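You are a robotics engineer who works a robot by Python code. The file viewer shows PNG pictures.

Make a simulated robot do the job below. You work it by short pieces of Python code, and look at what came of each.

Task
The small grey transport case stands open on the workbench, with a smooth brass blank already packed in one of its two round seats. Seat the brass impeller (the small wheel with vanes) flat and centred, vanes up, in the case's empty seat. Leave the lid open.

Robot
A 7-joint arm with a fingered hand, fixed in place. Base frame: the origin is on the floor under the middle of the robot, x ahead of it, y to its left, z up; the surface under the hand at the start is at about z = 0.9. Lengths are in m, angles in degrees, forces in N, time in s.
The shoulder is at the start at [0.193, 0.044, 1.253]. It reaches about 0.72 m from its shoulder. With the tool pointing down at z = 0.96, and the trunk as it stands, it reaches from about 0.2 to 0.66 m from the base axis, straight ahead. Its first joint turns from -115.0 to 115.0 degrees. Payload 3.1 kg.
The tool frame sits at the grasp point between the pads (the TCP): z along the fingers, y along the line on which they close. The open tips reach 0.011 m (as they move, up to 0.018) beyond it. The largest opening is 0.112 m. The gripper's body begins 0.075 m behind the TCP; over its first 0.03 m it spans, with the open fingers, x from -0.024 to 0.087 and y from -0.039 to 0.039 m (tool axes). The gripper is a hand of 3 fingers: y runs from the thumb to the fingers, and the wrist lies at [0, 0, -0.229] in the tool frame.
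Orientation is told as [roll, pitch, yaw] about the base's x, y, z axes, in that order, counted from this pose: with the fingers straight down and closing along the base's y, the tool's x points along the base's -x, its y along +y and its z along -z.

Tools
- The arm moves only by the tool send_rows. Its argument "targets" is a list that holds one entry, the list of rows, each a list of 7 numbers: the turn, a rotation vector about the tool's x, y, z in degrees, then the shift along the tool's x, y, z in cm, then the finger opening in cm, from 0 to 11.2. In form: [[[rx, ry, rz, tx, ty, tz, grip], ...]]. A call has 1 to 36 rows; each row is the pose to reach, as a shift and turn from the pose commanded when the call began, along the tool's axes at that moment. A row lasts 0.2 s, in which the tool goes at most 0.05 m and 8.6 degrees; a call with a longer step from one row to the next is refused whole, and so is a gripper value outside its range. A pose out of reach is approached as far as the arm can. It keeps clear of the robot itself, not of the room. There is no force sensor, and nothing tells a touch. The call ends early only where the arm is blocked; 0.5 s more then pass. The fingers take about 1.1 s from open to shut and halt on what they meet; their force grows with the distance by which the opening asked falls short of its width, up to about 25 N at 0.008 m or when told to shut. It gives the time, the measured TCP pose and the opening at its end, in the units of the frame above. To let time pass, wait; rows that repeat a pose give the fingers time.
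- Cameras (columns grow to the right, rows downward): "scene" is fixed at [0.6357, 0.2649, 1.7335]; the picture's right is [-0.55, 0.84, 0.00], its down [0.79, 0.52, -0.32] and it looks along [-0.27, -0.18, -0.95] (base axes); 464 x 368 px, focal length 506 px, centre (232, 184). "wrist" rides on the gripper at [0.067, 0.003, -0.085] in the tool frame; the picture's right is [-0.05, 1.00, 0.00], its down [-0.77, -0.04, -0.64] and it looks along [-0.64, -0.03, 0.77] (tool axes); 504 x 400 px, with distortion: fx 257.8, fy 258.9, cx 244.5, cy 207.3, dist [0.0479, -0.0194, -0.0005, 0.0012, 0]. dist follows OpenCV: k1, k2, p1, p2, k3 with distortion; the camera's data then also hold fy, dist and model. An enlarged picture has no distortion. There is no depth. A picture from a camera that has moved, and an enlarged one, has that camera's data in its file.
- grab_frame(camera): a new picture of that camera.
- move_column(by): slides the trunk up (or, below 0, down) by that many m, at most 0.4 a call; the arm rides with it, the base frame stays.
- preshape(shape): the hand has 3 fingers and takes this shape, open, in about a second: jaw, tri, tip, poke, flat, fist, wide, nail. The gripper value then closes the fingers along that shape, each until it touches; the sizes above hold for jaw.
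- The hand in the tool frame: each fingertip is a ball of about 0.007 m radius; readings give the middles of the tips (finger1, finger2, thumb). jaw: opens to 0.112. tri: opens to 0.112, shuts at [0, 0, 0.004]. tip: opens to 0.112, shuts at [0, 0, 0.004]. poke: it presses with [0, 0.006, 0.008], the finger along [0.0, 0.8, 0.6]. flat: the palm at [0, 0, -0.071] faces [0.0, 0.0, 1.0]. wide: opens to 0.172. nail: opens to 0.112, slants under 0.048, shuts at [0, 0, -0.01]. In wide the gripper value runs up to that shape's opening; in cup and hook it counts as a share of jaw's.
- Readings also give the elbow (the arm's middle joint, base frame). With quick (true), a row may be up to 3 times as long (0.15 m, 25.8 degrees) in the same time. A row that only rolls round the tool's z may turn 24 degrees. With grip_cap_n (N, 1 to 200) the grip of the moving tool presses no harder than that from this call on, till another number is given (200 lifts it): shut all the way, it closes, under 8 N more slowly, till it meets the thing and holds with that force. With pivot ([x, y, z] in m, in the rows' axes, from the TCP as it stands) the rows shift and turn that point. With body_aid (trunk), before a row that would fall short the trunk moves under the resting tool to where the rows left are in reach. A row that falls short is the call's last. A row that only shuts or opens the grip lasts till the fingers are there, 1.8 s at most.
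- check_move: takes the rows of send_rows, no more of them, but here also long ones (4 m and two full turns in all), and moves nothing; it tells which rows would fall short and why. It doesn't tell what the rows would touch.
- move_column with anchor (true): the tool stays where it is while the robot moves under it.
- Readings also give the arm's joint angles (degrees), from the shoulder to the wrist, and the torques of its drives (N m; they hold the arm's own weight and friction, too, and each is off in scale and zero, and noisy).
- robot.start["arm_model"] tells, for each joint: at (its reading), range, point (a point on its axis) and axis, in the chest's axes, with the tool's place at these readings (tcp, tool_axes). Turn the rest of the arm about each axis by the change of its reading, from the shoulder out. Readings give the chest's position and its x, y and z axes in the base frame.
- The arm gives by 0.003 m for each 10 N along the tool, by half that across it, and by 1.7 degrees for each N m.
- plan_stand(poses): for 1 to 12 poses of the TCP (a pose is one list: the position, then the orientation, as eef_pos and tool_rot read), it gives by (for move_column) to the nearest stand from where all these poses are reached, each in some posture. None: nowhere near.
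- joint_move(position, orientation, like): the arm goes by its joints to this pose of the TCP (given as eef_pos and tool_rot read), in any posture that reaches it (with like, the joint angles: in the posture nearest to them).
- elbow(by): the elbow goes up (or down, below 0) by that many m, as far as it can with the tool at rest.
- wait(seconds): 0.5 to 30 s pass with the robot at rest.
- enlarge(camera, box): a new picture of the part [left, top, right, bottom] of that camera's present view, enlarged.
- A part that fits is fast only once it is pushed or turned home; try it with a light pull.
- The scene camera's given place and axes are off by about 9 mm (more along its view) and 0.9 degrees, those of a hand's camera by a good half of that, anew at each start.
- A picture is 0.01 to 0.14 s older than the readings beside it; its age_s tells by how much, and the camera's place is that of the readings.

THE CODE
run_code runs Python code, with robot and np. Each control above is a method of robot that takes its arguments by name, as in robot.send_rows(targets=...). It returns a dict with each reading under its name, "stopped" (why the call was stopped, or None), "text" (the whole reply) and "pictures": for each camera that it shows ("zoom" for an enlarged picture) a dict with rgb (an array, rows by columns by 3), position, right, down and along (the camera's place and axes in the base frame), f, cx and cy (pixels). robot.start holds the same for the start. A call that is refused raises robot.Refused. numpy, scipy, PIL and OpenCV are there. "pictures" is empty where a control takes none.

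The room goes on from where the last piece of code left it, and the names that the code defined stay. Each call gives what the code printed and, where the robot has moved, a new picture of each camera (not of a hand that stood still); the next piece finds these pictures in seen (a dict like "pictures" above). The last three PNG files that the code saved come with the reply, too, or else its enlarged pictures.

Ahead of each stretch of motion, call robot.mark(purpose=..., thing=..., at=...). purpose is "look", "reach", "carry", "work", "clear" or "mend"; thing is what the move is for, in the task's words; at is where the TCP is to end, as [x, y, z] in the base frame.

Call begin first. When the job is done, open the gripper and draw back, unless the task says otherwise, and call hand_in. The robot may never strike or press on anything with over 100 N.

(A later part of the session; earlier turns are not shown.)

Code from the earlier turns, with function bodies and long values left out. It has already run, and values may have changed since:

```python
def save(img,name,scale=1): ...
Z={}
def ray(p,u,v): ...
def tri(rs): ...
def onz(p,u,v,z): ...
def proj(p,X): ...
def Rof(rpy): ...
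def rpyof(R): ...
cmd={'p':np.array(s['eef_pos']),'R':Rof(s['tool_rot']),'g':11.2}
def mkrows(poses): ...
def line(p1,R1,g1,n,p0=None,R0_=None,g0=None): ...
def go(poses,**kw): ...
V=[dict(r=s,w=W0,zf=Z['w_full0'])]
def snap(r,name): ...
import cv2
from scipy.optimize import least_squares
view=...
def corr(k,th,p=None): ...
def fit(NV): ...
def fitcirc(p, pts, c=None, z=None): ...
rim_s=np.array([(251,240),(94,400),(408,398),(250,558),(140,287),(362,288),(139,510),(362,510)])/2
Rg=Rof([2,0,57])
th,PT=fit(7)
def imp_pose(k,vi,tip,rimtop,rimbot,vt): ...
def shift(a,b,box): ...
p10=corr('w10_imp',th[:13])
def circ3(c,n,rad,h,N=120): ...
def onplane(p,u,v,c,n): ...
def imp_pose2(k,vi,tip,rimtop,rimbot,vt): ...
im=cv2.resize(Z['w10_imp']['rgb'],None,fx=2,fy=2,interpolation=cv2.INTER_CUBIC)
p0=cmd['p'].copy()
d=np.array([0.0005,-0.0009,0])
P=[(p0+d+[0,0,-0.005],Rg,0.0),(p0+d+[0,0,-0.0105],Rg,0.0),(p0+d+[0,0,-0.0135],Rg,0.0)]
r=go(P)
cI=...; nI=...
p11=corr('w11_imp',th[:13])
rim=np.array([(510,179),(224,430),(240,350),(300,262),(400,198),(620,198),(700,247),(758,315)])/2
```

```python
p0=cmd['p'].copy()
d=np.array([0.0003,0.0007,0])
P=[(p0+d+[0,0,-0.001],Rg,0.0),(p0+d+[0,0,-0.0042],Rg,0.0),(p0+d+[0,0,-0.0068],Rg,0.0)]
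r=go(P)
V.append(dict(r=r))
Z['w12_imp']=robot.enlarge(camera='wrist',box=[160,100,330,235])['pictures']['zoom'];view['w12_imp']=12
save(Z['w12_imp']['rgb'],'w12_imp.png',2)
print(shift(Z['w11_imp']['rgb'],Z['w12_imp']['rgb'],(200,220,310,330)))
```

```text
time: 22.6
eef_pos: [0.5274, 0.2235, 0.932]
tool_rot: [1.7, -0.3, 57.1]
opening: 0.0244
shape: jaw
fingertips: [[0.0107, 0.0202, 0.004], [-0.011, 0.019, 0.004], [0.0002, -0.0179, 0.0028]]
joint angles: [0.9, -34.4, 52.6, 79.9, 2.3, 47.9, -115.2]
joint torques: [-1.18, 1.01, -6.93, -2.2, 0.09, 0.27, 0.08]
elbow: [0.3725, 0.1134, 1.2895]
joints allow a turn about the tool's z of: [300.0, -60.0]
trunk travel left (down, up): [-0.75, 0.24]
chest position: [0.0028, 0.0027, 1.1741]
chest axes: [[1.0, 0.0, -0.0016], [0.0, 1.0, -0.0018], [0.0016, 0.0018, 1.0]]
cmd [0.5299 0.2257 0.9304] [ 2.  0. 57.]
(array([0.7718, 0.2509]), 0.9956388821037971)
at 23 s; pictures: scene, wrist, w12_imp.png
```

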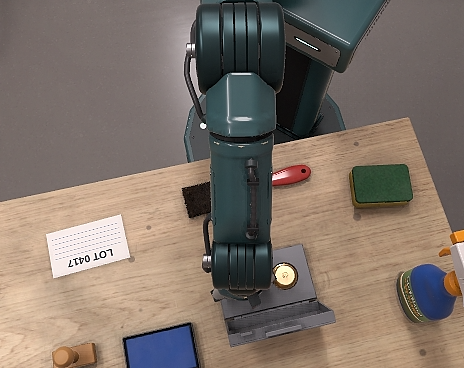

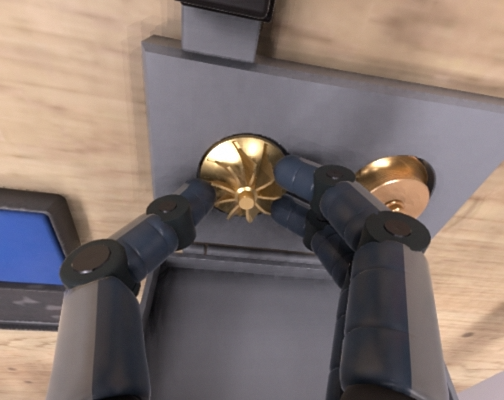

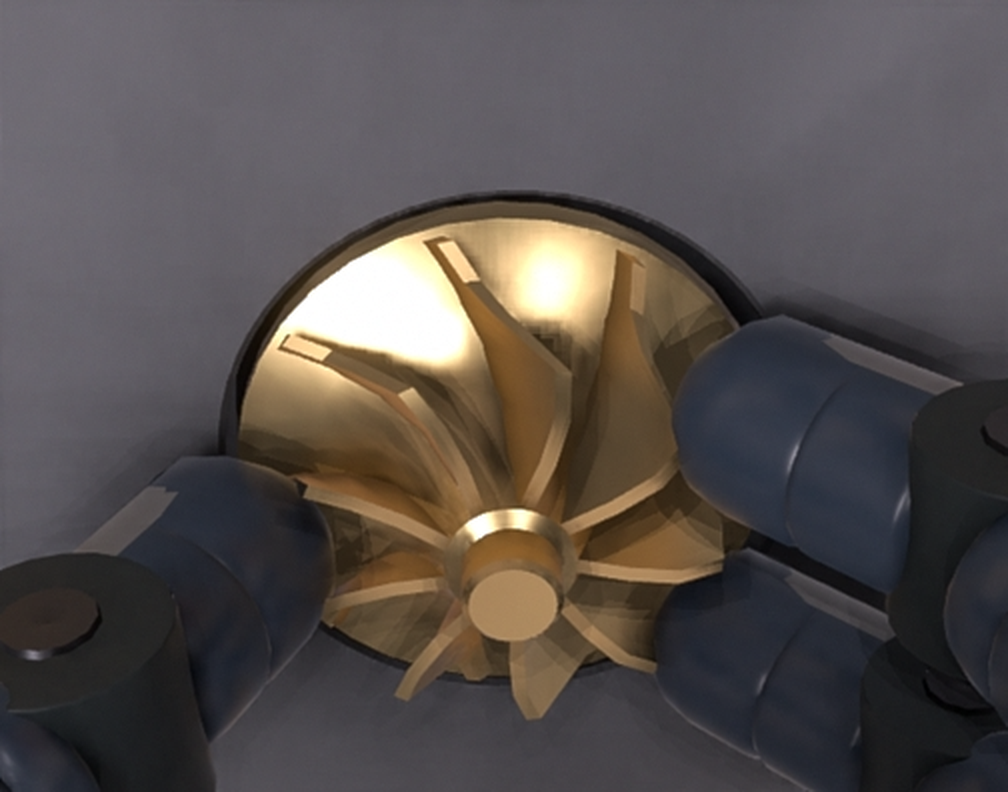

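```python
cI,nI=imp_pose2('w12_imp',12,(513,604),[(238,430),(505,217)],[(500,201),(380,228),(630,229),(290,295),(710,290)],[(301,486),(405,392),(563,373),(722,568),(534,718),(401,697)])
p12=corr('w12_imp',th[:13])
rim=np.array([(515,189),(218,440),(235,360),(300,265),(400,207),(620,205),(700,249),(762,315),(500,686),(380,666),(325,635)])/2
for z in (0.917,0.918,0.919,0.920,0.921,0.922):
    x,e=fitcirc(p12,rim,z=z);print(z,x,round(e,5),'offset',x[:2]-cI[:2])
```

```text
w12_imp [0.5261 0.2244 0.9174] tilt [-1.0643 -0.6792] base in tool [0.     0.0012 0.0147] [-0.1  -0.01 -0.12 -0.11  0.04  0.09 -0.02  0.13 -0.08  0.33 -0.07 -0.11
  0.05  0.1  -0.08]
0.917 [0.5268 0.2264 0.0229] 0.00027 offset [0.0007 0.002 ]
0.918 [0.5264 0.2258 0.0227] 0.00026 offset [0.0003 0.0014]
0.919 [0.526  0.2253 0.0225] 0.00026 offset [-0.      0.0009]
0.92 [0.5257 0.2247 0.0222] 0.00026 offset [-0.0004  0.0003]
0.921 [0.5253 0.2241 0.022 ] 0.00025 offset [-0.0007 -0.0003]
0.922 [0.525  0.2236 0.0218] 0.00025 offset [-0.0011 -0.0008]
at 23 s; pictures: none, as the robot has not moved
```

```python
robot.mark(purpose='clear',thing='brass impeller',at=[0.475,0.145,1.03])
p0=cmd['p'].copy()
P=[(p0+[0,0,0.0005],Rg,2.8),(p0+[0,0,0.001],Rg,3.4),(p0+[0,0,0.002],Rg,4.0),(p0+[0,0,0.010],Rg,4.2),(p0+[0,0,0.026],Rg,4.4),(p0+[-0.002,-0.003,0.048],Rg,4.8),
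   (p0+[-0.010,-0.015,0.070],Rg,5.6),(p0+[-0.025,-0.037,0.087],Rg,6.6),(p0+[-0.041,-0.060,0.096],Rg,7.4),(p0+[-0.051,-0.075,0.099],Rg,8.0),(p0+[-0.055,-0.081,0.10],Rg,8.0)]
r=go(P)
V.append(dict(r=r))
Z['s_end']=robot.enlarge(camera='scene',box=[222,250,304,315])['pictures']['zoom']
save(Z['s_end']['rgb'],'s_end.png',2)
W=robot.grab_frame(camera='wrist')['pictures']['wrist']
uv=proj(W,[0.503,0.248,0.92]);print(uv)
Z['w_end']=robot.enlarge(camera='wrist',box=[int(uv[0]-80),int(uv[1]-60),int(uv[0]+80),int(uv[1]+67)])['pictures']['zoom']
save(Z['w_end']['rgb'],'w_end.png',2)
```

```text
time: 25.7
eef_pos: [0.473, 0.1435, 1.031]
tool_rot: [1.8, -0.2, 57.1]
opening: 0.0779
shape: jaw
fingertips: [[0.0101, 0.0464, 0.0056], [-0.0103, 0.0459, 0.0038], [-0.0004, -0.0467, 0.0044]]
joint angles: [12.2, -43.0, 24.2, 104.2, 2.3, 52.1, -117.7]
joint torques: [-0.72, -0.14, -6.37, -2.68, 0.03, 0.05, 0.03]
elbow: [0.3057, 0.0345, 1.3774]
joints allow a turn about the tool's z of: [310.0, -60.0]
trunk travel left (down, up): [-0.75, 0.24]
chest position: [0.0017, 0.0007, 1.1748]
chest axes: [[1.0, 0.0, -0.0017], [0.0, 1.0, -0.0014], [0.0017, 0.0014, 1.0]]
cmd [0.4749 0.1447 1.0304] [ 2.  0. 57.]
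[275.7332 211.9815]
at 26 s; pictures: scene, wrist, s_end.png, w_end.png
```

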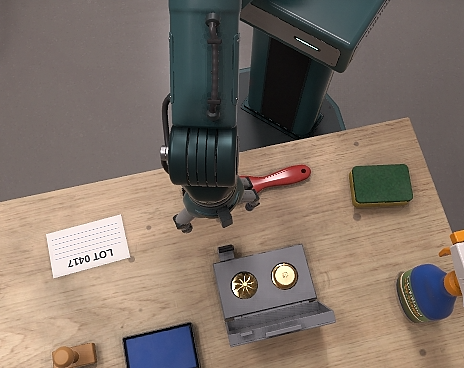

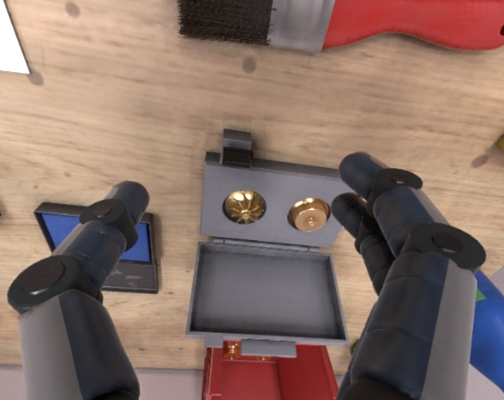

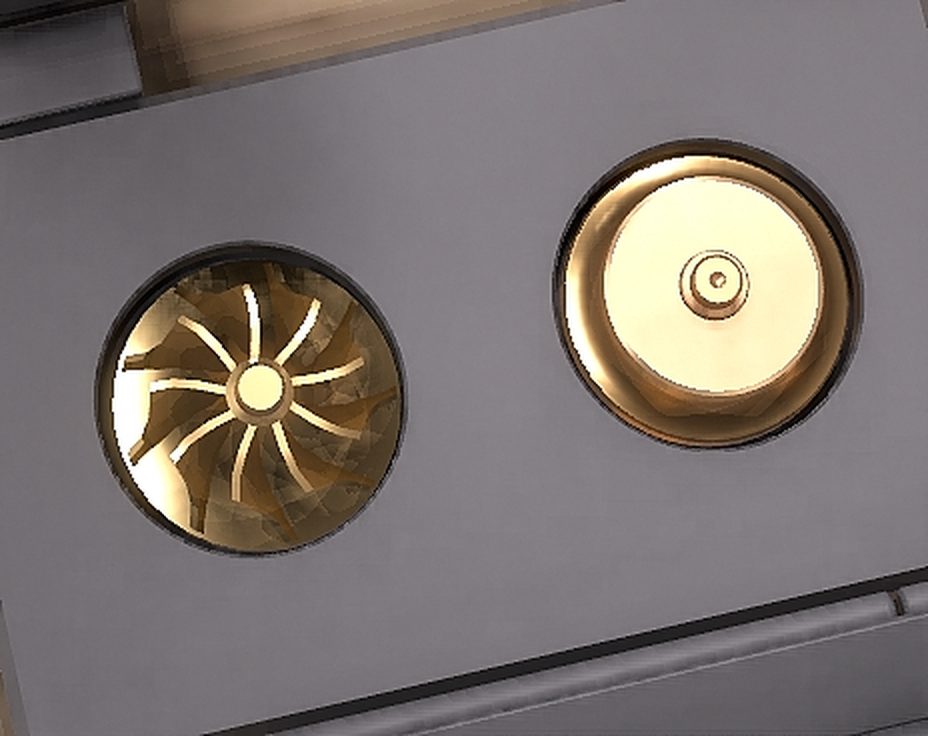

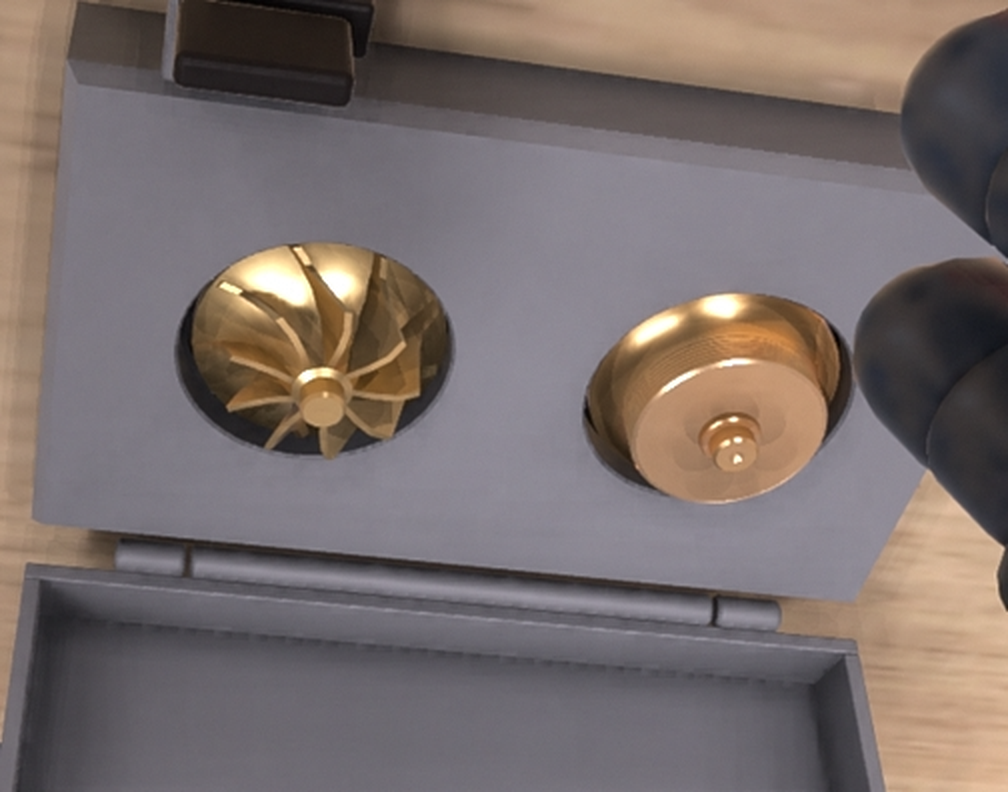

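```python
pse=corr('s_end',th[:13]);pwe=corr('w_end',th[:13])
a,_=tri([ray(pse,260/2,387/2),ray(pwe,322/2,411/2)]);b,_=tri([ray(pse,717/2,281/2),ray(pwe,736/2,456/2)])
print('impeller hub',a,'blank hub',b)
x,e=fitcirc(pse,rim_s,z=0.920);print('seat',x,'hub offset',a[:2]-x[:2])
xd,e=fitcirc(pse,np.array([(111,400),(255,261),(256,552),(402,405),(152,303),(152,508)])/2,z=0.9166);print('disc',xd,e,'disc offset',xd[:2]-x[:2])
print('tilt',np.degrees(np.linalg.norm(a[:2]-xd[:2])/0.017))
vs=[(248,286),(318,300),(360,360),(359,437),(309,491),(236,499),(174,461),(151,386),(181,320)]
vw=[(280,319),(350,313),(405,343),(419,396),(389,439),(329,458),(266,448),(227,410),(230,358)]
for k in range(9):
    pts=[tri([ray(pse,vs[(i+k)%9][0]/2,vs[(i+k)%9][1]/2),ray(pwe,vw[i][0]/2,vw[i][1]/2)]) for i in range(9)]
    zs=np.array([p[0][2] for p in pts])
    if np.ptp(zs)<0.006: print(k,zs)
```

```text
impeller hub [0.5252 0.2263 0.9336] blank hub [0.4789 0.272  0.9345]
seat [0.5257 0.2251 0.022 ] hub offset [-0.0005  0.0013]
disc [0.5257 0.2261 0.0204] 0.00015277897798686088 disc offset [0.0001 0.001 ]
tilt 2.113453452069579
8 [0.9279 0.928  0.9285 0.9292 0.9284 0.9281 0.9284 0.9282 0.9284]
at 26 s; pictures: none, as the robot has not moved
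```

Request:
hand_in()

```text
Handed in.
```

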